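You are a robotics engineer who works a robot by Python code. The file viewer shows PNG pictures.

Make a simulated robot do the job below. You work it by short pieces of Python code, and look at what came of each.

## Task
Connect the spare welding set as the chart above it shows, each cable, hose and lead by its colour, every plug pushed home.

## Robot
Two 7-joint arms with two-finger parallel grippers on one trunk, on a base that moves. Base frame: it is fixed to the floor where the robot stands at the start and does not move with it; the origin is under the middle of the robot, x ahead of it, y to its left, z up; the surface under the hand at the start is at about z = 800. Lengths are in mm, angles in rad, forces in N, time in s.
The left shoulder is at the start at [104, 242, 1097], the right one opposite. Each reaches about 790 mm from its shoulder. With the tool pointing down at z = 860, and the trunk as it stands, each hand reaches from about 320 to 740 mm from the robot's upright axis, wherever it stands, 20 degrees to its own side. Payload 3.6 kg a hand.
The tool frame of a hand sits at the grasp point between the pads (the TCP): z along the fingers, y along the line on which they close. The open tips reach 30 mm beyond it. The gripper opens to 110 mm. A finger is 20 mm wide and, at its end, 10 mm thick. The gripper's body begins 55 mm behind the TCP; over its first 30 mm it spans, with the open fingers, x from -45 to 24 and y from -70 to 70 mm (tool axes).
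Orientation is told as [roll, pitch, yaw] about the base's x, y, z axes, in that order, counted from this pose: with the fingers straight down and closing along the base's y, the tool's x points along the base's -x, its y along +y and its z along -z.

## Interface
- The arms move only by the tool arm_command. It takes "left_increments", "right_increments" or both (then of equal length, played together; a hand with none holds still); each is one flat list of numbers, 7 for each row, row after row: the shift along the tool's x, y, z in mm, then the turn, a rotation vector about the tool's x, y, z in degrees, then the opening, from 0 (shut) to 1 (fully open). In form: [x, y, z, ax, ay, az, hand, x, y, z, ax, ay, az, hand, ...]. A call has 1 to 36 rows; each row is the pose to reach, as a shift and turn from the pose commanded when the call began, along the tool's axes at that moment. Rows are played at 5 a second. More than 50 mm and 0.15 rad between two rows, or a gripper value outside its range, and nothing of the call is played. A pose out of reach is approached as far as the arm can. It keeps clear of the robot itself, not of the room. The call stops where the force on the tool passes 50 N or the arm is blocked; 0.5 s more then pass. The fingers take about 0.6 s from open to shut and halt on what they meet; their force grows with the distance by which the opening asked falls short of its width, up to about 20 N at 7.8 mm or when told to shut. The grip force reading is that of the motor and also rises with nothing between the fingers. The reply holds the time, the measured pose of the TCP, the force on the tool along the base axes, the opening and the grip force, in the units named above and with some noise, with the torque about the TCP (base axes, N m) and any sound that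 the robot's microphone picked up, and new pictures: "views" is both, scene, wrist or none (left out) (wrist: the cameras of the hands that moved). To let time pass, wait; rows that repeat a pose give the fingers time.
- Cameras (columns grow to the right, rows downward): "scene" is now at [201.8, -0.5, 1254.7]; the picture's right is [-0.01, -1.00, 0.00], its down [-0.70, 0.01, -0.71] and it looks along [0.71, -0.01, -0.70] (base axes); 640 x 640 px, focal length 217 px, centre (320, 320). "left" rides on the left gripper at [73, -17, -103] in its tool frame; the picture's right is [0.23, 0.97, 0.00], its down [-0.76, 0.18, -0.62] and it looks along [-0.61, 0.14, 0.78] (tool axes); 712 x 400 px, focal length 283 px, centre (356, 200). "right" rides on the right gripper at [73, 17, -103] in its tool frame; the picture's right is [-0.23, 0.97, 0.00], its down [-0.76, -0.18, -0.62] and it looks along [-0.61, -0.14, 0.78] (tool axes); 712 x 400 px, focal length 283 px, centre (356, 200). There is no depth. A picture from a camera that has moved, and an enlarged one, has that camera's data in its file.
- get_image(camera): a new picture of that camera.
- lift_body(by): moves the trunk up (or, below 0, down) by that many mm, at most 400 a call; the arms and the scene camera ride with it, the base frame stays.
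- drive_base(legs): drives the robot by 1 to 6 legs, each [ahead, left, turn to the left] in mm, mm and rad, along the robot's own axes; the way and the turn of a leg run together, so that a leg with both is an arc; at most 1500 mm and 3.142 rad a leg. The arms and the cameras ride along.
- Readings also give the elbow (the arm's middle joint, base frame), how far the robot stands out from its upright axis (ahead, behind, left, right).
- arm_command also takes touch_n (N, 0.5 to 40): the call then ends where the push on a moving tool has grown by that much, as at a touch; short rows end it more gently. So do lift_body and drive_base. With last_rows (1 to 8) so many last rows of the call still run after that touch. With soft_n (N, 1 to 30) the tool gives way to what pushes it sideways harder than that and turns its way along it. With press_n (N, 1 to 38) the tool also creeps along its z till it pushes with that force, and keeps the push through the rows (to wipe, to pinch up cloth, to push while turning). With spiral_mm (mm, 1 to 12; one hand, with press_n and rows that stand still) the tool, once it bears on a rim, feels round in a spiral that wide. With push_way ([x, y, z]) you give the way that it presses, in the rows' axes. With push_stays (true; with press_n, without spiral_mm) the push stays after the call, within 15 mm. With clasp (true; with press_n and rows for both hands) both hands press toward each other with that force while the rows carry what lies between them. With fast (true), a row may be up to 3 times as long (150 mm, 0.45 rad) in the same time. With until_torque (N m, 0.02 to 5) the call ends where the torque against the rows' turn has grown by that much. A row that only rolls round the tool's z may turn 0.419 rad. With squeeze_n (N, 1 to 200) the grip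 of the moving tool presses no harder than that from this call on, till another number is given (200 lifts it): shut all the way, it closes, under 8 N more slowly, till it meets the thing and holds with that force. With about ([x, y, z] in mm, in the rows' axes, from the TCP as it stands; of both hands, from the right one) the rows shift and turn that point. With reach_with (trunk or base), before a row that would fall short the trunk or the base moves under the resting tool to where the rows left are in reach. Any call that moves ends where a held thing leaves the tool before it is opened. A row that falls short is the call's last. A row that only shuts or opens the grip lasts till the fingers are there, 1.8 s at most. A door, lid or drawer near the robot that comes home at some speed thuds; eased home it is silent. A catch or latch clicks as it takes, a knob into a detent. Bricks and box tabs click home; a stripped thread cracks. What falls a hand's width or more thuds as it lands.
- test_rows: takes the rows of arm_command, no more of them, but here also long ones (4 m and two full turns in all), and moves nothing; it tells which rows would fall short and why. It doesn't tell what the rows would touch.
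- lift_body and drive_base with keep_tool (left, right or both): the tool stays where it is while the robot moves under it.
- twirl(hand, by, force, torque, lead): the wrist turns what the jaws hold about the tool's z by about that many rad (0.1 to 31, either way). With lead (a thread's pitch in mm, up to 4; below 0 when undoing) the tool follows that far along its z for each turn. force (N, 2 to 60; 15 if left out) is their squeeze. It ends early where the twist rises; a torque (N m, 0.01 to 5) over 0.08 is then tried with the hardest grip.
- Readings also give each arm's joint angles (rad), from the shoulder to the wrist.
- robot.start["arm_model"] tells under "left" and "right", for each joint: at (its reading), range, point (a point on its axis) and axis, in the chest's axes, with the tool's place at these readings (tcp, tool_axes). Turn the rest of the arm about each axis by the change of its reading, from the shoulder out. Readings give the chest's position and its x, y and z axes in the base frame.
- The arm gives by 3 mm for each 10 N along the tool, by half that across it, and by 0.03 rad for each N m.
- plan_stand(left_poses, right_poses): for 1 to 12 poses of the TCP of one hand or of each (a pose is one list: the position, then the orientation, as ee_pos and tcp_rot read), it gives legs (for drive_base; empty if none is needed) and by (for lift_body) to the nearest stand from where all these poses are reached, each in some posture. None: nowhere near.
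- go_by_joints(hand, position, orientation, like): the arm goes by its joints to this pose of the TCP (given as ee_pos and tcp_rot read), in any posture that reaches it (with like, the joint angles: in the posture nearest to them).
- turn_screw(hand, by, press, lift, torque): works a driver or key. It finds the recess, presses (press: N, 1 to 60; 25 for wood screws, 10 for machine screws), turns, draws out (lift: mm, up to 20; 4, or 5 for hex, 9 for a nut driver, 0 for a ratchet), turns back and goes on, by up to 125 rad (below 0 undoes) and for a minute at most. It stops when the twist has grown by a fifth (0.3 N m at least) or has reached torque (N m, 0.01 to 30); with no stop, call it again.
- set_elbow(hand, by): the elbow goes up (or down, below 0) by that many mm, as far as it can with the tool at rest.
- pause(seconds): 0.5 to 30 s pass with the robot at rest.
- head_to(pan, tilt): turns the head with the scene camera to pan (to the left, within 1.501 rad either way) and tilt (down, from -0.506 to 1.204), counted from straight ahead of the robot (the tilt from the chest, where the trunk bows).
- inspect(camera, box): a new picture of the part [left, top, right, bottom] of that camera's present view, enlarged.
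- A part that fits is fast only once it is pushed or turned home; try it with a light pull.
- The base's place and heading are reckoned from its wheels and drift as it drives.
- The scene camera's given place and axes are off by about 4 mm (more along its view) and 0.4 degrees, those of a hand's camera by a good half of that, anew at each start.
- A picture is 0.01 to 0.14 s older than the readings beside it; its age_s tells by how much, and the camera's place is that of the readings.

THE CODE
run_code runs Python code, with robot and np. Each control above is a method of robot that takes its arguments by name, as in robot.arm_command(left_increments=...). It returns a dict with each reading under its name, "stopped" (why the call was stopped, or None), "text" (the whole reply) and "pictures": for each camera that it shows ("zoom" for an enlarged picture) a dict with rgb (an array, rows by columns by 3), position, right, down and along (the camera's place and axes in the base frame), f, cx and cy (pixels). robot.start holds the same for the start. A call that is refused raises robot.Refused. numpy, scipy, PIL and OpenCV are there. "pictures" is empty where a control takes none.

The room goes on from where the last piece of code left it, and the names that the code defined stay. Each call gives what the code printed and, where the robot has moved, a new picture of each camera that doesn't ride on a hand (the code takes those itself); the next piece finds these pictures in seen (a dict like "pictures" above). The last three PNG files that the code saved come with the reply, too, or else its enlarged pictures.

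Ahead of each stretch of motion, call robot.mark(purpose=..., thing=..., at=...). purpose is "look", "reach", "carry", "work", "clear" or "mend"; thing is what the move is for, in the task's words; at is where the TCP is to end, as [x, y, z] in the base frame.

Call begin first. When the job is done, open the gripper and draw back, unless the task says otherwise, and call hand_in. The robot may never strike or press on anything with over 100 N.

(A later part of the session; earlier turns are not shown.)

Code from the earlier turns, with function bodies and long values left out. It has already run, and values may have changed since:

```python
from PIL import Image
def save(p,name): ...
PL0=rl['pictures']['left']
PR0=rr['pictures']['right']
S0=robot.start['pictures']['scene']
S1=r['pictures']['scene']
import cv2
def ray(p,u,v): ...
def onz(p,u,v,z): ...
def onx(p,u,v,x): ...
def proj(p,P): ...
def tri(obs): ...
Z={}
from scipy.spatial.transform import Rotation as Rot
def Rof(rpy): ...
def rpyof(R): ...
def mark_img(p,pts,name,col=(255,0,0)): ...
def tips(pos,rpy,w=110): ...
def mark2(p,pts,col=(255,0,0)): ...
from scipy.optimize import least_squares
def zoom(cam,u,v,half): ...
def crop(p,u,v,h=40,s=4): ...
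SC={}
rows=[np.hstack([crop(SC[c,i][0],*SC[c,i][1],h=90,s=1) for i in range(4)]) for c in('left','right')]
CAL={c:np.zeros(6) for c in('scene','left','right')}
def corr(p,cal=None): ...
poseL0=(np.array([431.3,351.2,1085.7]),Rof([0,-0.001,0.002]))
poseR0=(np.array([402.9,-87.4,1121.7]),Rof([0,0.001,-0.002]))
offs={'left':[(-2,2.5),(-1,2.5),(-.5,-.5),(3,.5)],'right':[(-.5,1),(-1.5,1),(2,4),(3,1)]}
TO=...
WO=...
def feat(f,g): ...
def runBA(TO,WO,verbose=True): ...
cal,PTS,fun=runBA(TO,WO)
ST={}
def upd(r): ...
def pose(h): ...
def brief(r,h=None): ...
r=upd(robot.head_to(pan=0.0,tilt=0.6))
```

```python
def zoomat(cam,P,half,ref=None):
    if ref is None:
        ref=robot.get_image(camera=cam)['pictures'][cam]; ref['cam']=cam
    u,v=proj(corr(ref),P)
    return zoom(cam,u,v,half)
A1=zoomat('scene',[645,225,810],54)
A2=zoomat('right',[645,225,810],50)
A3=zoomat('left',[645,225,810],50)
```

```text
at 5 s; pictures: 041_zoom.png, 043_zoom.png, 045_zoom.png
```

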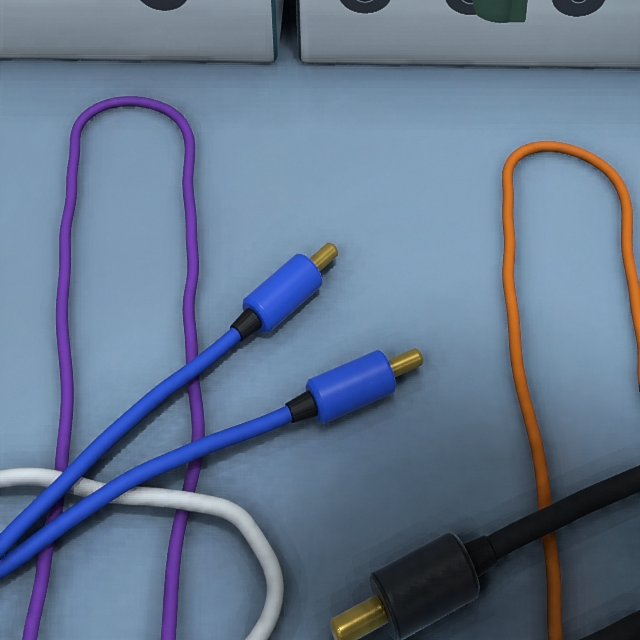

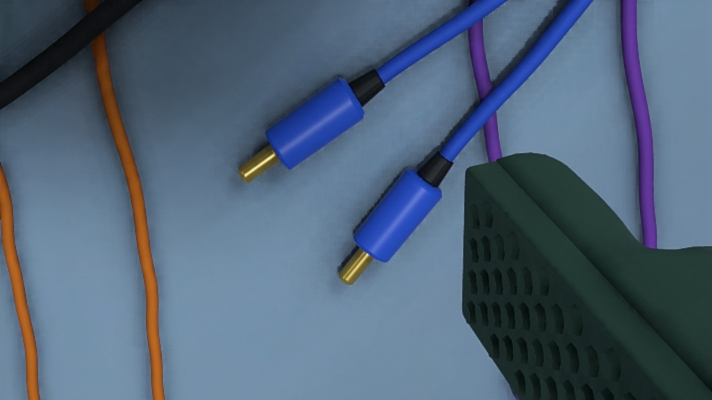

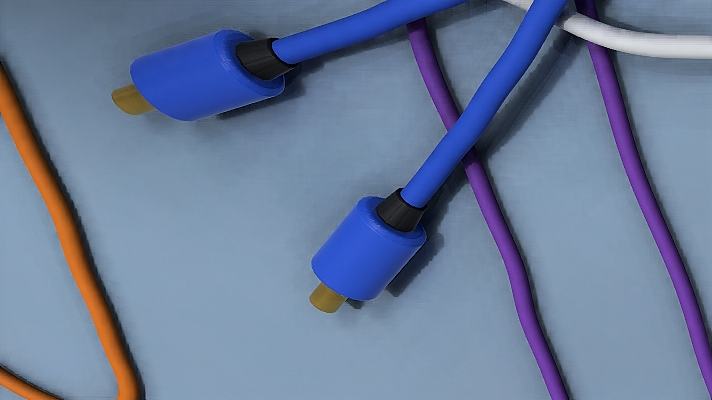

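```python
from scipy.ndimage import map_coordinates, gaussian_filter
def projN(p,P):
    q=P-p['position'];z=q@p['along']
    return np.column_stack([p['cx']+p['f']*(q@p['right'])/z,p['cy']+p['f']*(q@p['down'])/z])
def axis(yaw,el): return np.array([np.cos(yaw)*np.cos(el),np.sin(yaw)*np.cos(el),np.sin(el)])
ANG=np.linspace(0,2*np.pi,72,endpoint=False)
def rings(F,a,lst):
    e1=np.cross(a,[0,0,1.]) if abs(a[2])<.95 else np.cross(a,[1,0,0.]);e1/=np.linalg.norm(e1);e2=np.cross(a,e1)
    C=np.outer(np.cos(ANG),e1)+np.outer(np.sin(ANG),e2)
    return np.vstack([F+a*s+C*r for s,r in lst])
def parts(F,a,d):
    r,L,rp,Lp=d
    return [rings(F,a,[(0,r-1),(-1,r),(-L+1,r),(-L,r-1)]),rings(F,a,[(0,rp),(Lp-1,rp),(Lp,rp-1)]),rings(F,a,[(-L,r*.68),(-L-13,r*.5),(-L-40,r*.4)])]
def contour(uv,step=4):
    idx=cv2.convexHull(uv.astype(np.float32),returnPoints=False).ravel()
    c=uv[idx].mean(0);out=[]
    acc=0
    for i,j in zip(idx,np.roll(idx,-1)):
        e=uv[j]-uv[i];l=np.linalg.norm(e)
        if l<1e-6: continue
        n=np.array([e[1],-e[0]])/l
        if n@(uv[i]-c)<0:n=-n
        while acc<l: out.append((i,j,acc/l,n));acc+=step
        acc-=l
    return out,uv[idx].astype(np.float32)
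def featimg(p,wl):
    lab=cv2.cvtColor((p['rgb']/255.).astype(np.float32),cv2.COLOR_RGB2Lab);lab[...,0]*=wl
    return gaussian_filter(lab,(0.9,0.9,0))
def fitmodel(pics,x0,model,wl=0.35,prior=None,wins=(12,8,5,4,3),masks=None,step=4):
    # model(x)->(F,a,d)
    x=np.array(x0,float);fs=[featimg(p,wl) for p in pics];cp=[corr(p) for p in pics]
    for w in wins:
        M=[]
        for k,(p,f) in enumerate(zip(cp,fs)):
            uvs=[projN(p,P) for P in parts(*model(x))];cs=[contour(uv,step) for uv in uvs]
            for b in(0,1):
                for i,j,t,n in cs[b][0]:
                    q=uvs[b][i]*(1-t)+uvs[b][j]*t
                    if not(w+1<q[0]<f.shape[1]-w-2 and w+1<q[1]<f.shape[0]-w-2): continue
                    if any(cv2.pointPolygonTest(cs[o][1],(float(q[0]),float(q[1])),True)>-2 for o in ((1,2) if b==0 else (0,))): continue
                    if masks is not None and masks[k] is not None and masks[k][int(q[1]),int(q[0])]: continue
                    s=np.arange(-w,w+.01,.5);pts=q+np.outer(s,n)
                    pr=np.stack([map_coordinates(f[...,c],[pts[:,1],pts[:,0]],order=1) for c in range(3)],1)
                    g=np.linalg.norm(np.gradient(pr,axis=0),axis=1)*2
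                    m=np.argmax(g*np.exp(-.5*(s/(w*1.0))**2))
                    if g[m]<0.8 or m in(0,len(s)-1): continue
                    lo,hi=max(0,m-2),min(len(s),m+3);sm=(g[lo:hi]**2*s[lo:hi]).sum()/(g[lo:hi]**2).sum()
                    M.append((k,b,i,j,t,*n,*(q+n*sm)))
        M=np.array(M)
        def res(x):
            ps=parts(*model(x));r=[]
            for k,p in enumerate(cp):
                for b in(0,1):
                    m=M[(M[:,0]==k)&(M[:,1]==b)]
                    if not len(m): continue
                    uv=projN(p,ps[b]);q=uv[m[:,2].astype(int)]*(1-m[:,4:5])+uv[m[:,3].astype(int)]*m[:,4:5]
                    r.append(((q-m[:,7:9])*m[:,5:7]).sum(1))
            if prior: r.append(np.array(prior(x)))
            return np.concatenate(r)
        s=least_squares(res,x,loss='soft_l1',f_scale=1.0,x_scale='jac');x=s.x
    return x,np.median(np.abs(s.fun)),len(M)
def overlay(p,mods,pts=(),gam=1.0):
    im=np.clip(255*(p['rgb']/255.)**gam,0,255).astype(np.uint8).copy();c=corr(p)
    for F,a,d in mods:
        for P in parts(F,a,d)[:2]:
            h=cv2.convexHull((projN(c,P)*16).astype(np.int32));cv2.polylines(im,[h],True,(255,0,255),1,cv2.LINE_AA,4)
    for P in pts:
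        u,v=proj(c,P);cv2.drawMarker(im,(int(round(u)),int(round(v))),(255,255,0),cv2.MARKER_CROSS,9,1)
    return im
def show(ims,name='a.png',cols=2):
    H=max(i.shape[0] for i in ims);W=max(i.shape[1] for i in ims)
    ims=[np.pad(i,((0,H-i.shape[0]),(0,W-i.shape[1]),(0,0))) for i in ims]
    cols=min(cols,len(ims))
    while len(ims)%cols: ims.append(np.zeros_like(ims[0]))
    Image.fromarray(np.vstack([np.hstack(ims[i:i+cols]) for i in range(0,len(ims),cols)])).save(name)
free=lambda x:(x[:3],axis(x[3],x[4]),x[5:9])
out={}
for nm,tips_,backs in [('far',[(334,247),(343,281)],[(250,318),(432,174)]),('near',[(421,355),(243,176)],[(312,402),(356,93)])]:
    T=tri([(corr(A1),*tips_[0]),(corr(A2),*tips_[1])]);B=tri([(corr(A1),*backs[0]),(corr(A2),*backs[1])]);print(T,B)
    a=T[0]-B[0];L=np.linalg.norm(a);a/=L
    x0=[*(T[0]-a*14),np.arctan2(a[1],a[0]),np.arcsin(a[2]),9,L-14,3.5,14]
    for pics in([A1],[A2],[A3],[A1,A2],[A1,A2,A3]):
        x,e,n=fitmodel(pics,x0,free,prior=(lambda x:[(x[2]-810)*10,x[4]*500]) if len(pics)==1 else None);print(nm,len(pics),x[:3],np.degrees(x[3:5]),x[5:],round(e,2),n)
    out[nm]=x
show([overlay(p,[free(x) for x in out.values()]) for p in(A2,A3)],cols=1)
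```

```text
(array([676.3, 218.9, 813.5]), [array([2.3, 2.5]), array([3.2, 2. ])]) (array([638.3, 251.6, 817.5]), [array([2.5, 2.9]), array([3.6, 2.2])])
far 1 [669.1 230.3 810. ] [-42.3  -0. ] [ 8.3 31.7  3.3 14.7] 0.02 61
far 1 [665.9 228.7 810. ] [-42.8   0. ] [ 8.2 38.5  3.3 14.7] 0.04 73
far 1 [667.4 227.5 810. ] [-35.  -0.] [10.9 33.4  3.4 15.3] 0.57 50
far 2 [655.1 226.5 828.3] [-22.  -36.5] [ 7.3 60.6  3.3 24.9] 1.32 135
far 3 [668.2 229.3 811.3] [-40.6   6.3] [ 8.5 29.8  3.4 13.5] 0.53 186
(array([623.7, 183.6, 817. ]), [array([1.7, 1.6]), array([2.2, 1.2])]) (array([602.8, 225.3, 817.3]), [array([2.4, 2.5]), array([3.2, 1.8])])
near 1 [622.3 197.7 810. ] [-63.8   0. ] [ 8.3 31.4  3.3 14.7] 0.02 68
near 1 [619.3 196.3 810. ] [-63.9   0. ] [ 8.3 31.6  3.3 14.8] 0.02 79
near 1 [621.9 195.3 810. ] [-65.1   0. ] [  8.3  24.4  -6.1 -23.9] 0.27 63
near 2 [611.1 193.3 830.8] [-63.9  -0.1] [ 7.9 30.1  3.1 14.2] 0.06 128
near 3 [620.1 197.3 811.9] [-64.3   0.6] [ 9.2 29.1  2.1 15.4] 0.77 168
at 5 s; pictures: a.png
```

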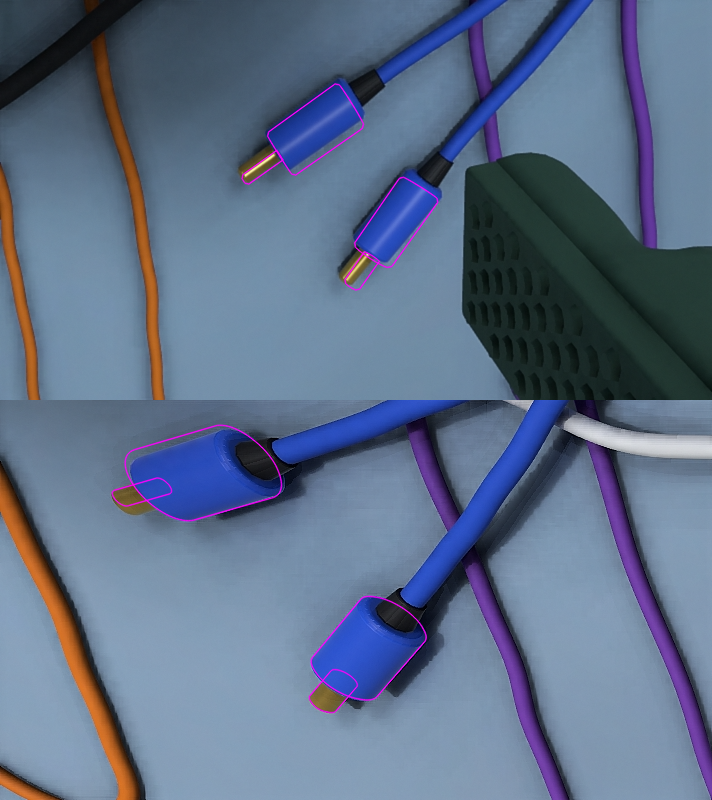

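```python
B1=zoom('scene',270,325,53)
B2=zoom('scene',385,325,53)
B3=zoom('scene',500,325,53)
```

```text
at 5 s; pictures: 046_zoom.png, 047_zoom.png, 048_zoom.png
```

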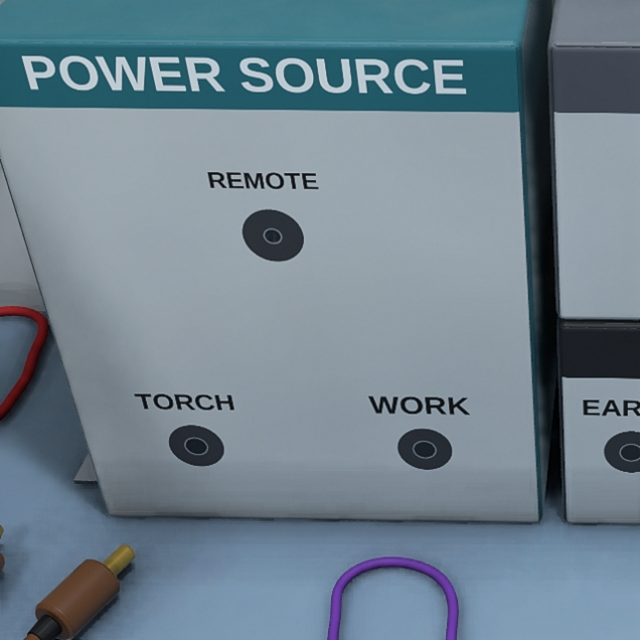

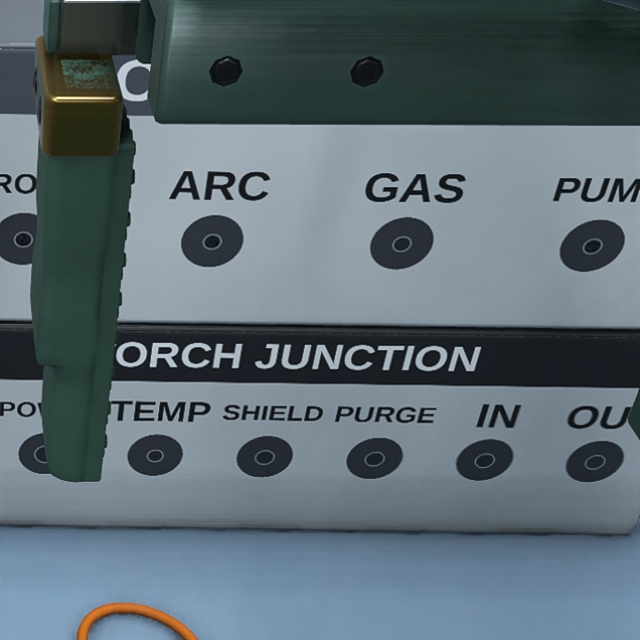

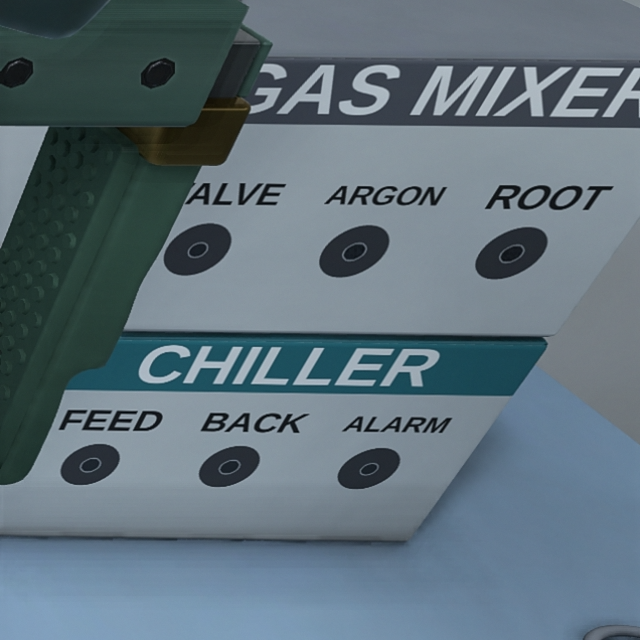

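```python
for p,uv in[(B1,(110,517)),(B1,(537,521)),(B2,(20,527)),(B2,(625,535)),(B3,(410,541))]: print(onz(corr(p),*uv,801))
def fitring(p,C0,R,fixx=False,wins=(10,6,4,3),yaw=0.):
    c=corr(p);g=gaussian_filter(np.log(p['rgb'].astype(np.float32).mean(2)+8),0.8)
    x=np.array([*C0,R],float)
    def circ(x): return x[:3]+x[3]*(np.outer(np.cos(ANG),[-np.sin(yaw),np.cos(yaw),0])+np.outer(np.sin(ANG),[0,0,1]))
    for w in wins:
        uv=projN(c,circ(x));t=np.roll(uv,-1,0)-np.roll(uv,1,0);n=np.column_stack([t[:,1],-t[:,0]]);n/=np.linalg.norm(n,axis=1)[:,None]
        n*=np.sign(((uv-uv.mean(0))*n).sum(1))[:,None]
        I=[];Q=[]
        lin=np.exp(g)
        for i in range(len(uv)):
            s=np.arange(-w,w+.01,.5);pts=uv[i]+np.outer(s,n[i])
            if pts.min()<1 or pts[:,0].max()>g.shape[1]-2 or pts[:,1].max()>g.shape[0]-2: continue
            pr=map_coordinates(lin,[pts[:,1],pts[:,0]],order=1);d=np.gradient(pr)*2;m=np.argmax(d)
            if d[m]<5 or m in(0,len(s)-1): continue
            lo,hi=max(0,m-2),min(len(s),m+3);ww=np.clip(d[lo:hi],0,None)**2
            I.append(i);Q.append(uv[i]+n[i]*(ww*s[lo:hi]).sum()/ww.sum())
        if len(I)<12: return None,9,len(I)
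        Q=np.array(Q)
        def res(y):
            return np.append(((projN(c,circ(y))[I]-Q)*n[I]).sum(1),(y[0]-C0[0])*100 if fixx else (y[3]-R)*1000)
        s=least_squares(res,x,loss='soft_l1',f_scale=.5,x_scale='jac');x=s.x
    return x,np.median(np.abs(s.fun)),len(I)
SOCK={}
for nm,p,uv in [('REMOTE',B1,(273,235)),('TORCH',B1,(196,445)),('WORK',B1,(425,449)),('EARTH',B1,(631,452)),('PROBE',B2,(23,239)),('ARC',B2,(212,241)),('GAS',B2,(402,243)),('PUMP',B2,(593,245)),('POWER',B2,(43,455)),('TEMP',B2,(155,456)),('SHIELD',B2,(264,457)),('PURGE',B2,(374,458)),('IN',B2,(484,460)),('OUT',B2,(595,462)),('VALVE',B3,(198,250)),('ARGON',B3,(354,251)),('ROOT',B3,(512,253)),('FEED',B3,(90,465)),('BACK',B3,(229,467)),('ALARM',B3,(369,469))]:
    C=onx(corr(p),*uv,800);x,e,n=fitring(p,C,13.5,fixx=True,wins=(6,4,3));print(nm,C,x,round(e,2),n);SOCK[nm]=C if x is None or n<60 else x[:3]
```

```text
[801.4 471.4 801. ]
[801.7 255.1 801. ]
[798.8 165.8 801. ]
[ 797.6 -136.   801. ]
[ 796.9 -372.7  801. ]
REMOTE [800.  362.8 971.4] [800.  362.9 971.2  13.2] 0.06 72
TORCH [800.  418.2 851.1] [800.  418.2 850.8  13.2] 0.04 72
WORK [800.  307.4 850. ] [800.  307.6 850.1  13.2] 0.04 72
EARTH [800.  207.9 849.4] [800.  207.9 849.6  13.3] 0.05 41
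PROBE [800.  171.5 971.2] [800.  171.6 971.4  13.2] 0.05 26
ARC [800.   90.5 971. ] [800.   90.6 971.   13.2] 0.04 72
GAS [800.    9.3 970.8] [800.    9.6 970.7  13.3] 0.05 72
PUMP [800.  -72.2 970.5] [800.  -71.7 970.3  13.3] 0.06 72
POWER [800.  156.6 848.1] [800.  155.4 849.3  13.3] 0.05 38
TEMP [800.  102.6 848.2] [800.  102.9 848.9  13.3] 0.05 72
SHIELD [800.   50.2 848.2] [800.   50.2 848.6  13.3] 0.08 72
PURGE [800.   -2.6 848.3] [800.   -2.6 848.3  13.3] 0.05 72
IN [800.  -55.4 847.7] [800.  -55.4 847.9  13.3] 0.05 72
OUT [ 800.  -108.7  847.1] [ 800.  -108.2  847.6   13.3] 0.05 72
VALVE [ 800.  -199.8  969.3] [ 800.  -199.1  969.6   13.3] 0.03 72
ARGON [ 800.  -265.9  969.4] [ 800.  -265.7  969.3   13.4] 0.06 72
ROOT [ 800.  -332.9  969.1] [ 800.  -332.2  969.    13.4] 0.09 72
FEED [ 800.  -199.5  846.4] [ 800.  -199.   846.9   13.3] 0.05 72
BACK [ 800.  -265.9  846. ] [ 800.  -265.5  846.5   13.4] 0.06 72
ALARM [ 800.  -332.8  845.6] [ 800.  -332.1  846.1   13.4] 0.08 72
at 5 s; pictures: none, as the robot has not moved
```

```python
from scipy.interpolate import PchipInterpolator
TH=np.radians(25)
YAW={'left':0.,'right':0.}   # unwrapped yaw memory
def state(h):
    e=np.array(ST[h+'_tcp_rot'],float);e[2]+=2*np.pi*np.round((YAW[h]-e[2])/(2*np.pi))
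    return np.array([*ST[h+'_ee_pos'],*e,GW[h]])
GW={'left':110.,'right':110.}
def wp(pos,yaw,w,pitch=None,roll=0.): return np.array([*pos,roll,-(TH if pitch is None else pitch),yaw,w],float)
def plan(s0,wps,v=44.,om=0.135,nmin=2,n=None):
    W=np.array([s0]+list(wps))
    def cost(A):
        d=np.linalg.norm(np.diff(A[:,:3],axis=0),axis=1)/v
        Rr=Rot.from_euler('xyz',A[:,3:6]);a=(Rr[1:]*Rr[:-1].inv()).magnitude()/om
        return np.maximum(d,a)
    c=np.maximum(np.maximum(np.linalg.norm(np.diff(W[:,:3],axis=0),axis=1)/v,np.linalg.norm(np.diff(W[:,3:6],axis=0),axis=1)/om),1e-3)
    t=np.r_[0,np.cumsum(c)]
    f=PchipInterpolator(t,W);tt=np.linspace(0,t[-1],400);D=f(tt);s=np.r_[0,np.cumsum(cost(D)+1e-9)];S=s[-1]
    if n is None: n=max(nmin,int(np.ceil(S+1.3))) if S>1.5 else max(nmin,int(np.ceil(S*2)))
    sp=np.minimum(1,np.minimum((np.arange(n)+.8)/2.2,(n-np.arange(n)-.4)/2.2));u=np.cumsum(sp)/sp.sum()*S
    return f(np.interp(u,s,tt))
def torows(s0,P):
    Rs=Rof(s0[3:6]);rows=[]
    for p in P:
        rows+=list(Rs.T@(p[:3]-s0[:3]))+list(np.degrees(Rot.from_matrix(Rs.T@Rof(p[3:6])).as_rotvec()))+[float(np.clip(p[6]/110.,0,1))]
    return [float(round(x,4)) for x in rows]
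def test(h,wps,**k):
    s0=state(h);P=plan(s0,wps,**k)
    if len(P)>36: P=plan(s0,wps,n=36,**k)
    r=robot.test_rows(**{h+'_increments':torows(s0,P)});print(len(P),r['text']);return r
def move(h,wps,v=44.,om=0.135,nmin=2,hold=0,views=None,quiet=False,s0=None,**kw):
    s0=state(h) if s0 is None else s0;P=plan(s0,wps,v,om,nmin)
    if hold: P=np.vstack([P]+[P[-1:]]*hold)
    assert len(P)<=36,len(P)
    if views: kw['views']=views
    r=upd(robot.arm_command(**{h+'_increments':torows(s0,P)},**kw))
    GW[h]=P[-1,6];YAW[h]=P[-1,5] if not r['stopped'] else YAW[h]+(P[-1,5]-YAW[h])/2
    if not quiet: brief(r,h);print('   rows',len(P),'err',np.array(r[h+'_ee_pos'])-P[-1,:3])
    return r
def hv(yaw): return np.array([np.cos(yaw),np.sin(yaw),0])
ZG=830.5
def gpos(F,yaw,back,dz=0):
    p=np.array(F,float)-hv(yaw)*(back+9.8);p[2]=ZG+dz;return p
yb=np.radians(-42.5);Fb=np.array([667,228.5,810])
pre=wp(gpos(Fb,yb,18,50),yb,40)
test('right',[pre,wp(gpos(Fb,yb,18),yb,40),wp(gpos(Fb,yb,18,70),yb,16),wp([735,-55,870],0,16),wp([773,-55,870],0,16)])
```

```text
21 every row is in reach
at 5 s; pictures: scene
```

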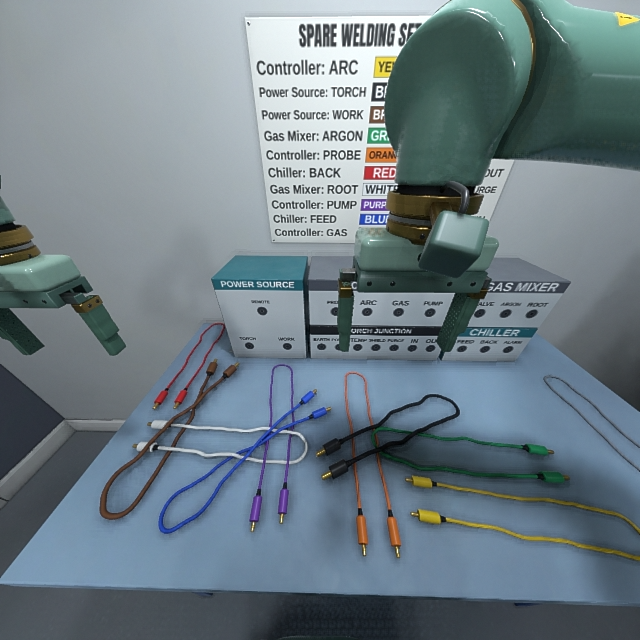

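```python
robot.mark(purpose='reach',thing='blue hose plug',at=gpos(Fb,yb,18).tolist())
r=move('right',[pre],views='wrist')
C0=r['pictures']['right']
C1=zoomat('right',Fb-hv(yb)*8,67,C0)
ch=zoom('scene',385,130,140)
show([C0['rgb'],C1['rgb']],cols=1); save(ch,'b.png')
```

```text
right t 6.9 pos [645.5, 247.3, 879.6] rot [-0.005, -0.441, -0.738] F [-0.1, 0.7, -0.1] M [0.0, -0.05, 0.01] w 40.1 gf 0.0 q [2.02, -0.14, -1.97, 1.4, -2.17, 1.77, -1.41] elb [529.7, 36.3, 1149.9]
  STOP: None {"right joints allow a turn about the tool's z of": [4.712, -1.571]}
   rows 9 err [-1.   0.  -0.9]
at 7 s; pictures: scene, a.png, b.png
```

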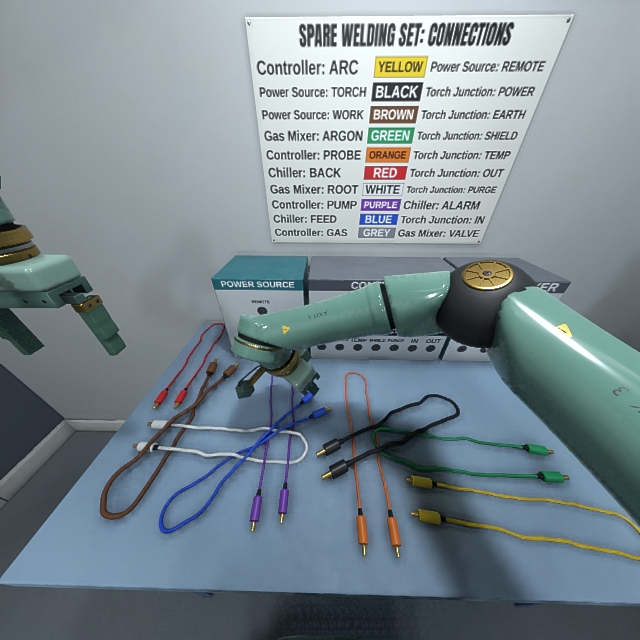

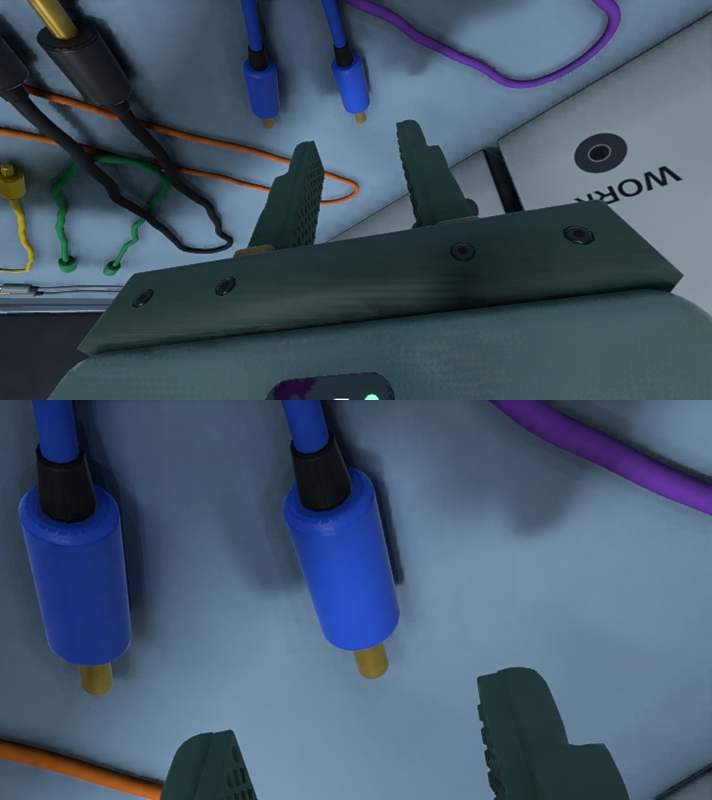

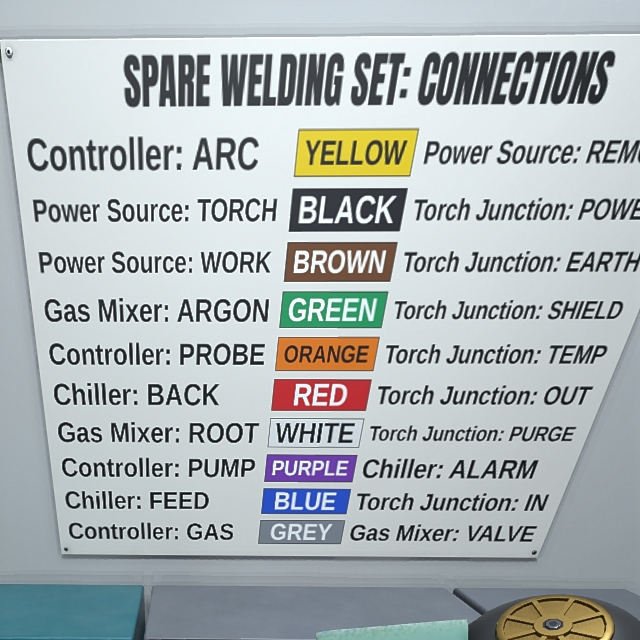

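```python
DIM={'blue':[8.27,31.5,3.3,14.7]}
def fitplug(pics,F,yaw,d,el=0.,z=None,wl=.35,wins=(16,10,6,4,3),fixel=False,masks=None):
    m=lambda x:(x[:3],axis(x[3],x[4]),d)
    pr=lambda x:[0 if z is None else (x[2]-z)*30,(x[4]-el)*(3000 if fixel else 3)]
    x,e,n=fitmodel(pics,[*F,yaw,el],m,wl=wl,prior=pr,wins=wins,masks=masks)
    return x,e,n
mods=[]
for F,yw in[([666,228.7,810],yb),([619.3,196.3,810],np.radians(-63.9))]:
    x,e,n=fitplug([C1],F,yw,DIM['blue'],z=810,fixel=True);print(x[:3],np.degrees(x[3:]),round(e,2),n)
    x,e,n=fitplug([C1],x[:3],x[3],DIM['blue'],wins=(5,4,3));print('  free',x[:3],np.degrees(x[3:]),round(e,2),n)
    x2,e,n=fitmodel([C1],[*x,*DIM['blue']],free,prior=lambda x:[(x[2]-810)*30,x[4]*3000],wins=(5,3,3));print('  dims',x2[:3],np.degrees(x2[3:5]),np.round(x2[5:],2).tolist(),round(e,2),n)
    mods.append((x[:3],axis(*x[3:5]),DIM['blue']))
C2=zoomat('right',SOCK['WORK'],50,C0)
C=onx(corr(C2),*proj(corr(C2),SOCK['WORK']),800)
print(fitring(C2,SOCK['WORK'],13.2,wins=(30,15,8,4,3)))
show([overlay(C1,mods),overlay(C2,[],[SOCK['WORK']])],cols=1)
```

```text
[665.5 229.6 810.1] [-42.6   0. ] 0.91 113
  free [663.2 232.2 813.6] [-42.8  -1. ] 0.07 114
  dims [665.5 229.6 810. ] [-42.6  -0. ] [8.53, 31.81, 3.36, 15.05] 0.06 115
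[618.2 197.2 810.5] [-63.4   0. ] 1.11 115
  free [617.1 200.7 814. ] [-63.8  -1.9] 0.07 117
  dims [618.4 196.7 810. ] [-63.5  -0. ] [8.58, 31.67, 3.35, 14.83] 0.05 117
(array([795. , 306.8, 852.4,  13.2]), np.float64(0.12049746488722848), 72)
at 7 s; pictures: a.png
```

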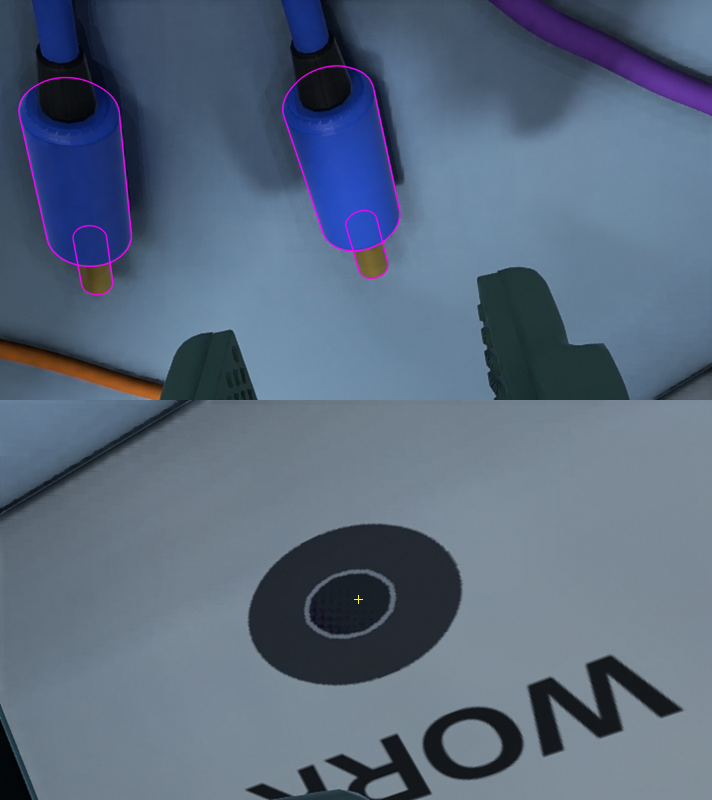

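```python
DIM['blue']=[8.5,31.7,3.35,14.9]
Fb=np.array([665.5,229.4,810]);yb=np.radians(-42.6)
g=gpos(Fb,yb,18)
s0=state('right')
P=np.array([wp([*g[:2],z],yb,40) for z in (872,860,850,843,838,835,833,831,829,827,825)])
r=upd(robot.arm_command(right_increments=torows(s0,P),touch_n=3,views='wrist'));brief(r,'right')
D0=r['pictures']['right']
D1=zoomat('right',Fb-hv(yb)*10,80,D0)
x,e,n=fitplug([D1],Fb,yb,DIM['blue'],wins=(16,10,6,4,3));print(x[:3],np.degrees(x[3:]),round(e,2),n)
show([D0['rgb'],overlay(D1,[(x[:3],axis(*x[3:5]),DIM['blue'])])],cols=1)
```

```text
right t 10.0 pos [645.5, 248.4, 831.5] rot [0.004, -0.433, -0.74] F [0.3, -0.2, 0.4] M [0.0, 0.03, 0.05] w 40.1 gf 0.1 q [1.9, -0.16, -2.0, 1.37, -2.26, 1.72, -1.37] elb [528.8, 38.1, 1112.3]
  STOP: stopped in row 10 (right hand): the force on the tool changed by as much as was asked; the commanded pose now lies on the row's line, as far along as the tool got {"right joints allow a turn about the tool's z of": [4.712, -1.745], 'stopped in row 10 (right hand)': "the force on the tool changed by as much as was asked; the commanded pose now lies on the row's line, as far along as the tool got"}
[666.1 230.3 811.2] [-43.1  -2.2] 0.22 78
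at 10 s; pictures: scene, a.png
```

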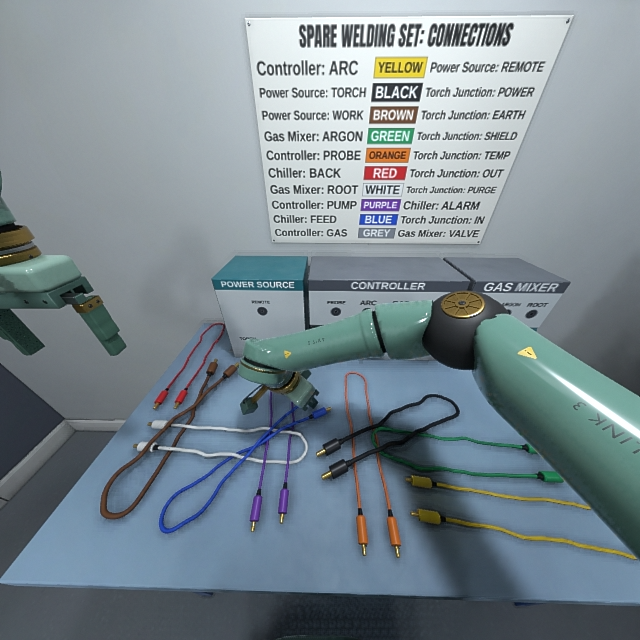

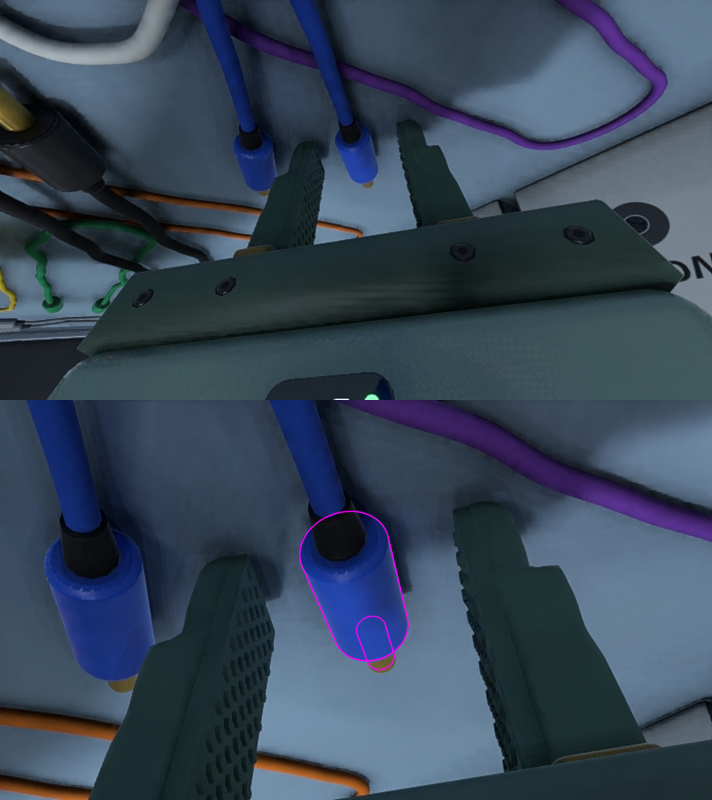

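```python
ZG=832.0
s0=state('right');t=s0.copy();t[2]=ZG;t[6]=0
r=upd(robot.arm_command(right_increments=torows(s0,[t,t,t,t]),views='wrist'));brief(r,'right');GW['right']=0
def intool(h,P): p,R=pose(h);return R.T@(np.array(P)-p)
def fingermask(p):
    hsv=cv2.cvtColor(p['rgb'],cv2.COLOR_RGB2HSV);m=((hsv[...,0]>55)&(hsv[...,0]<95)&(hsv[...,1]>25)).astype(np.uint8)
    m=cv2.morphologyEx(m,cv2.MORPH_OPEN,np.ones((5,5)));return cv2.dilate(m,np.ones((5,5)))>0
E1=zoomat('right',Fb-hv(yb)*10,50,r['pictures']['right'])
x,e,n=fitplug([E1],x[:3],yb,DIM['blue'],wins=(12,8,5,4,3),masks=[fingermask(E1)]);print(x[:3],np.degrees(x[3:]),round(e,2),n,intool('right',x[:3]))
show([E1['rgb'],overlay(E1,[(x[:3],axis(*x[3:5]),DIM['blue'])])],cols=1)
```

```text
right t 11.8 pos [644.5, 249.7, 832.8] rot [0.003, -0.43, -0.744] F [-0.7, -0.7, -0.6] M [-0.01, -0.02, 0.0] w 15.8 gf 20.3 q [1.9, -0.16, -2.0, 1.37, -2.25, 1.73, -1.36] elb [528.2, 39.9, 1112.5]
  STOP: None {'left_mean force': [0.25, -0.07, -0.01], 'right_mean force': [0.12, -0.06, -0.13], "right joints allow a turn about the tool's z of": [4.712, -1.745]}
[665.9 230.1 812.4] [-42.4   0.2] 0.1 109 [-17.9  -0.1  30.7]
at 12 s; pictures: scene, a.png
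```

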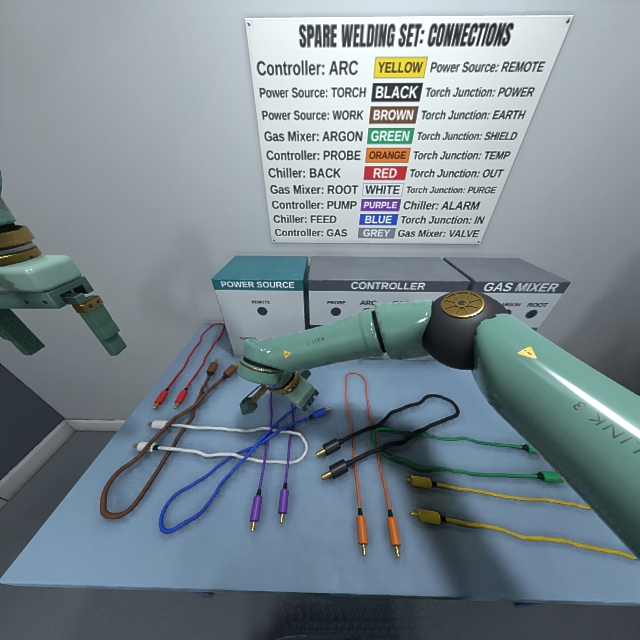

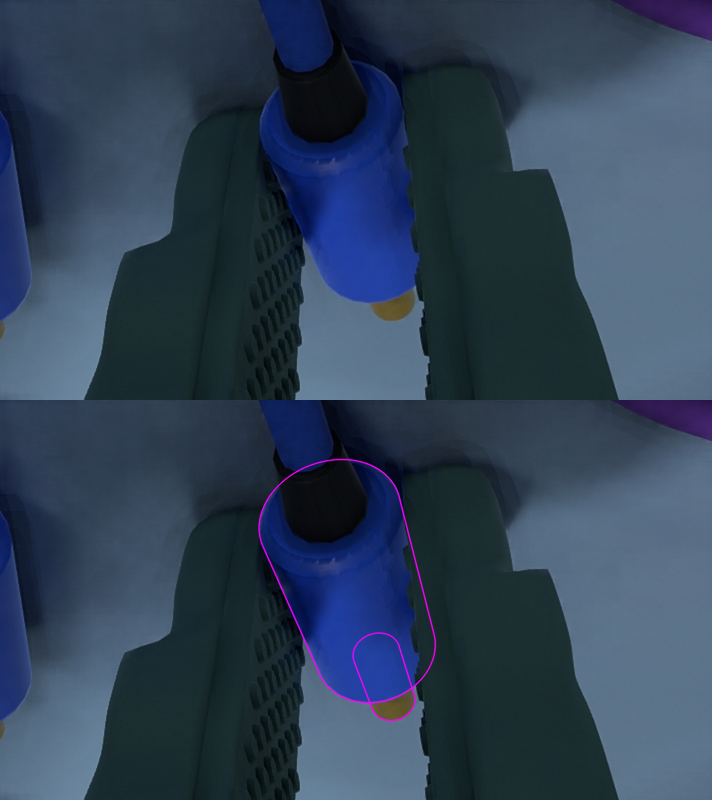

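```python
HOLD={}
def sethold(h,x,d):
    p,R=pose(h);HOLD[h]=dict(F=R.T@(x[:3]-p),a=R.T@axis(x[3],x[4]),d=d)
def held(h):
    p,R=pose(h);H=HOLD[h];a=R@H['a'];return p+R@H['F'],np.arctan2(a[1],a[0]),np.arcsin(a[2])
PYAW=0.0
def front(h,C,gap,w=0,dz=0):
    # tool state that puts the pin tip 'gap' in front of socket centre C, axis level
    H=HOLD[h];a=H['a'];th=np.arctan2(a[2],-a[0]);yaw=PYAW-np.arcsin(a[1])*0
    R=Rof([0,-th,yaw]);F=np.array(C)-hv(PYAW)*(gap+H['d'][3])+[0,0,dz]
    return wp(F-R@H['F'],yaw,w,pitch=th)
sethold('right',x,DIM['blue']);print(HOLD)
tgt=front('right',SOCK['IN']+[0,0,2],20);print(tgt,np.degrees(tgt[4]))
s0=state('right')
robot.mark(purpose='carry',thing='blue hose plug to Torch Junction IN',at=front('right',SOCK['IN']+[0,0,2],-15)[:3].tolist())
r=move('right',[wp([650,235,885],yb*0.9,0),wp([690,90,915],yb*.4,0),wp([tgt[0]-18,tgt[1]+12,tgt[2]+8],0,0),tgt],v=40,views='wrist')
G0=r['pictures']['right']
F,yw,el=held('right')
G1=zoomat('right',F+hv(yw)*5,60,G0)
x,e,n=fitplug([G1],F,yw,DIM['blue'],el=el,wins=(12,8,5,4,3),masks=[fingermask(G1)]);print(x[:3],np.degrees(x[3:]),round(e,2),n,intool('right',x[:3]))
show([G0['rgb'],overlay(G1,[(x[:3],axis(*x[3:5]),DIM['blue'])],[SOCK['IN']])],cols=1)
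```

```text
{'right': {'F': array([-17.9,  -0.1,  30.7]), 'a': array([-0.9,  0. ,  0.4]), 'd': [8.5, 31.7, 3.35, 14.9]}}
[736.2 -55.3 870.5   0.   -0.4   0.    0. ] -24.391976953877816
right t 14.5 pos [736.8, -57.7, 871.9] rot [-0.004, -0.429, -0.001] F [-0.2, 1.3, -0.6] M [0.02, 0.03, -0.02] w 15.8 gf 20.0 q [2.06, 0.8, -2.1, 1.72, -2.14, 1.12, -2.4] elb [459.3, -240.9, 1145.0]
  STOP: None {"right joints allow a turn about the tool's z of": [5.934, -0.698]}
   rows 11 err [ 0.6 -2.4  1.4]
[767.4 -57.9 849.6] [-0.1  0.5] 0.37 80 [-18.6  -0.   33. ]
at 14 s; pictures: scene, a.png
```

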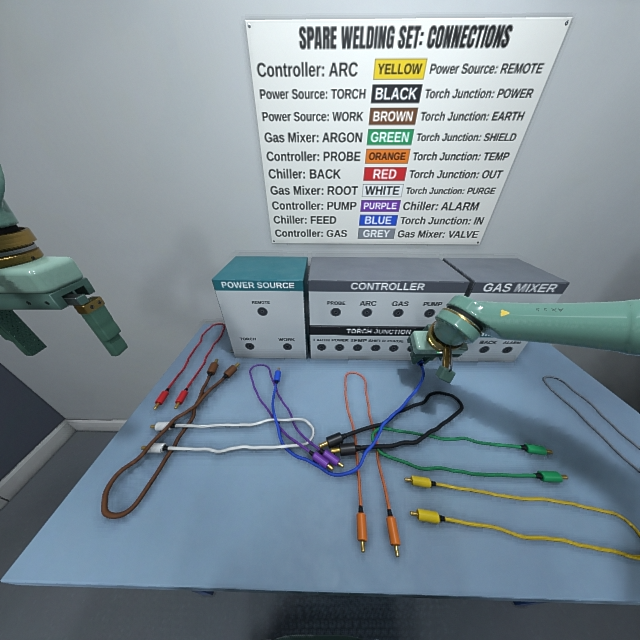

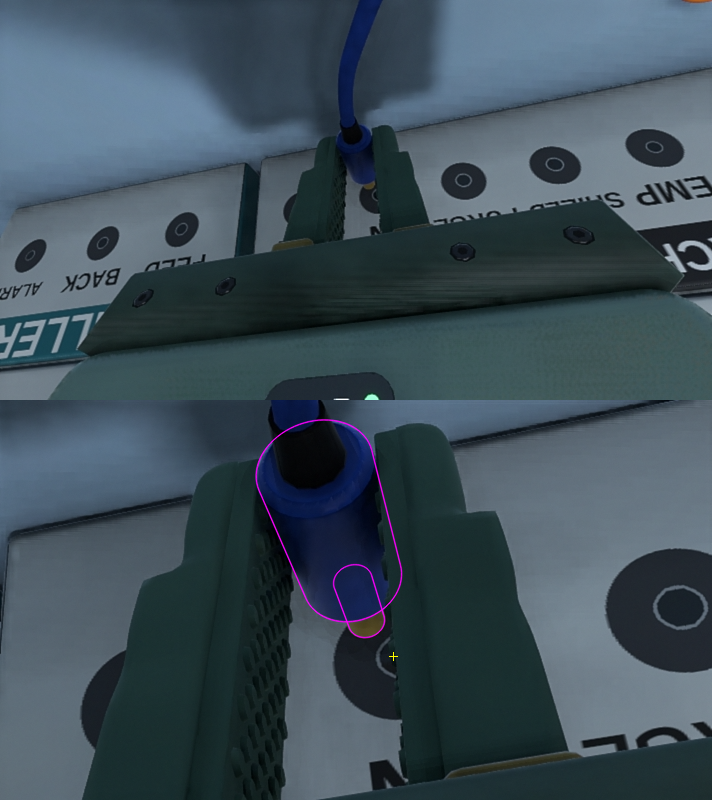

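```python
RR=13.5
def ringobs(h,names,ref=None,half=40):
    if ref is None: ref=robot.get_image(camera=h)['pictures'][h];ref['cam']=h
    o={}
    for nm in names:
        p=zoomat(h,SOCK[nm],half,ref)
        x,e,n=fitring(p,SOCK[nm],RR,wins=(25,12,6,4,3),yaw=PYAW)
        if x is None: continue
        x2,_,_=fitring(p,onx(corr(p),*proj(corr(p),x[:3]),SOCK[nm][0]),RR,fixx=True,wins=(4,3),yaw=PYAW)
        print(nm,x[:3],'d',x[:3]-SOCK[nm],round(e,2),n,'| fixx',x2[:3]-SOCK[nm],round(x2[3],2));o[nm]=(x[:3],e,n,p)
    return o
o=ringobs('right',['TEMP','SHIELD','PURGE','FEED','BACK','ALARM'],G0)
F,yw,el=held('right')
G2=zoomat('right',F,40,G0)
ims=[overlay(G2,[(F,axis(yw,el),DIM['blue'])],gam=.5),overlay(G2,[],gam=.5)]
show(ims,cols=1)
```

```text
TEMP [799.2 107.6 849.9] d [-0.8  4.7  1. ] 0.48 72 | fixx [-0.   5.4  0.5] 13.56
SHIELD [797.9  53.4 850.2] d [-2.1  3.2  1.6] 0.33 72 | fixx [-0.   4.4  0.5] 13.67
PURGE [797.5  -0.2 850. ] d [-2.5  2.4  1.7] 0.16 72 | fixx [0.  3.1 0.4] 13.7
FEED [ 795.3 -198.9  849.7] d [-4.7  0.1  2.7] 0.29 72 | fixx [ 0.  -4.4  0.2] 13.89
BACK [ 793.8 -264.9  849.9] d [-6.2  0.6  3.4] 0.42 72 | fixx [ 0.  -7.9  0.1] 14.02
at 14 s; pictures: a.png
```

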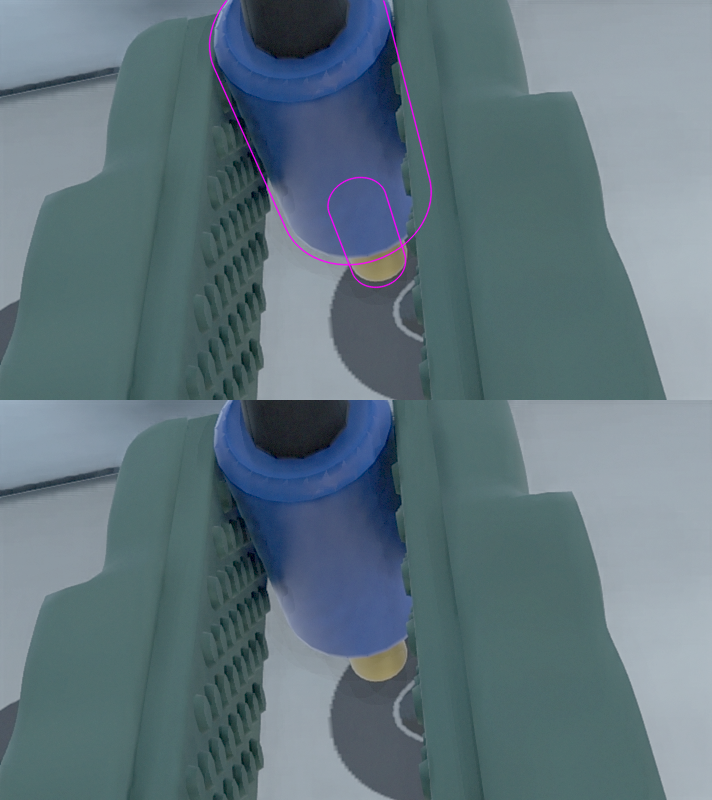

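```python
PYAW=np.radians(-0.5)
def readings(h,n=4):
    rs=[robot.get_image(camera=h) for _ in range(n)]
    P=np.array([r[h+'_ee_pos']+r[h+'_tcp_rot'] for r in rs]) if h+'_ee_pos' in rs[0] else None
    return rs,P
rs,P=readings('right',5);print(rs[0].keys(),None if P is None else np.round(P,3).tolist(),[r['pictures']['right']['position'].tolist() for r in rs])
HOLD['right']['F']=np.array([-17.8,0,31.8])
C_IN=np.array([796.8,-53.6,850.0])
robot.mark(purpose='work',thing='blue hose plug into Torch Junction IN',at=front('right',C_IN,-15)[:3].tolist())
r=move('right',[front('right',C_IN,5)],v=10,views='wrist')
G0=r['pictures']['right']
F,yw,el=held('right')
G1=zoomat('right',F,50,G0)
x,e,n=fitplug([G1],F,yw,DIM['blue'],el=el,wins=(8,5,4,3),masks=[fingermask(G1)]);print(x[:3],np.degrees(x[3:]),round(e,2),n,intool('right',x[:3]))
o=ringobs('right',['TEMP','SHIELD','PURGE','FEED','BACK'],G0)
show([overlay(G1,[(x[:3],axis(*x[3:5]),DIM['blue'])],[C_IN],gam=.6)],cols=1)
```

```text
dict_keys(['stopped', 'text', 'taken', 'pictures']) None [[629.3, -41.0, 934.3], [629.3, -41.0, 934.3], [629.3, -41.0, 934.3], [629.3, -41.0, 934.3], [629.3, -41.0, 934.3]]
right t 15.6 pos [746.9, -52.9, 870.2] rot [0.004, -0.426, -0.007] F [-1.4, 0.0, 0.2] M [0.02, 0.01, -0.07] w 15.8 gf 20.0 q [2.04, 0.77, -2.09, 1.67, -2.12, 1.11, -2.41] elb [465.3, -231.4, 1141.9]
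  STOP: None {"right joints allow a turn about the tool's z of": [5.934, -0.698]}
   rows 3 err [-0.7  0.3 -1.4]
[776.7 -51.9 848.4] [ 3.3 -0.5] 1.17 43 [-18.1   1.1  32.2]
SHIELD [796.3  54.4 850.6] d [-3.7  4.2  1.9] 0.14 72 | fixx [ 0.   6.4 -0.2] 13.83
PURGE [796.1   1.1 850.4] d [-3.9  3.7  2.2] 0.07 72 | fixx [-0.   4.6 -0. ] 13.84
FEED [ 795.1 -198.4  850.1] d [-4.9  0.6  3.2] 0.17 72 | fixx [ 0.  -4.6  0.4] 13.93
at 16 s; pictures: scene, a.png
```

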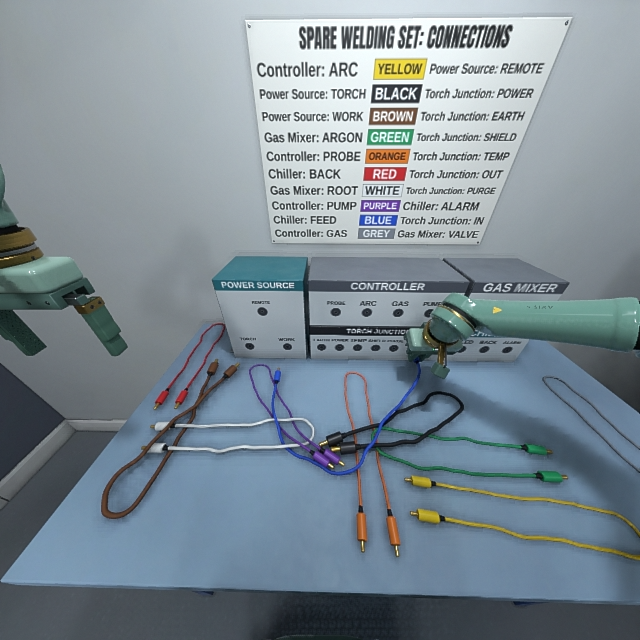

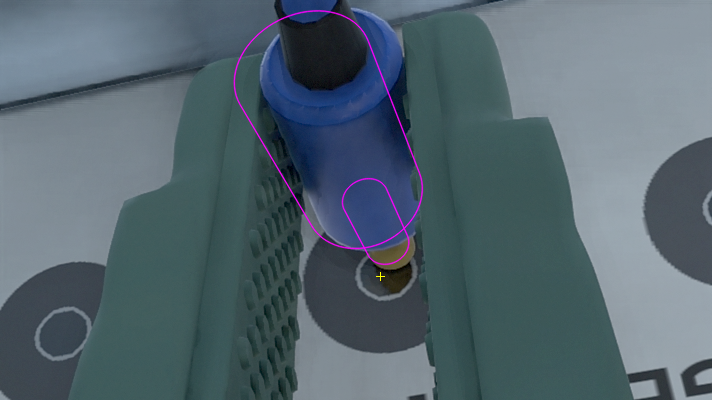

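```python
def fingermask(p):
    f=cv2.GaussianBlur(p['rgb'].astype(np.float32),(0,0),2)+6
    R_,G_,B_=f[...,0],f[...,1],f[...,2]
    m=((G_/R_>1.16)&(G_/B_>0.97)&(G_/R_<1.9)&(G_/B_<1.35)).astype(np.uint8)
    m=cv2.morphologyEx(m,cv2.MORPH_OPEN,np.ones((5,5)));return cv2.erode(m,np.ones((7,7)))>0
def fitheld(h,p,wl=.35,wins=(10,6,4,3),sig=1.5,sigp=3.,mask=True):
    H=HOLD[h];P,R=pose(h);d=H['d']
    def m(x): return P+R@np.array([x[0],x[3],x[1]]),R@np.array([-np.cos(x[2]),x[4],np.sin(x[2])]),d
    x0=np.array([H['F'][0],H['F'][2],np.arctan2(H['a'][2],-H['a'][0]),H['F'][1],0])
    pr=lambda x:[(x[0]-x0[0])/sig,(x[1]-x0[1])/sig,(x[2]-x0[2])/np.radians(sigp),(x[3]-x0[3])/.1,x[4]/.002]
    x,e,n=fitmodel([p],x0,m,wl=wl,prior=pr,wins=wins,masks=[fingermask(p)] if mask else None)
    print('held F',np.array([x[0],x[3],x[1]]),'pitch',round(np.degrees(x[2]),1),'yaw',round(np.degrees(x[4]),1),'e',round(e,2),n)
    return dict(F=np.array([x[0],x[3],x[1]]),a=np.array([-np.cos(x[2]),0,np.sin(x[2])]),d=d),m(x)
Hn,mod=fitheld('right',G1)
Hn2,mod2=fitheld('right',G1,mask=False)
xr,e,n=fitring(G1,C_IN,RR,wins=(12,6,4,3),yaw=PYAW);print(xr,e,n)
xr2,e,n=fitring(G1,[795.8,*xr[1:3]],RR,fixx=True,wins=(6,4,3),yaw=PYAW);print(xr2,e,n)
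print('tip',mod[0]+mod[1]*14.9)
im=overlay(G1,[mod],[xr[:3]],gam=.6);im2=im.copy();im2[fingermask(G1)]//=2
show([im,im2],cols=1)
```

```text
held F [-17.7   0.3  33.1] pitch 28.2 yaw 0.8 e 1.2 60
held F [-18.1   0.1  33.6] pitch 27.4 yaw 0.0 e 1.23 65
[795.4 -52.3 850.6  13.5] 0.06318867200508087 31
[795.8 -52.4 850.4  13.5] 0.06337862975830882 31
tip [791.6 -52.6 846.4]
at 16 s; pictures: a.png
```

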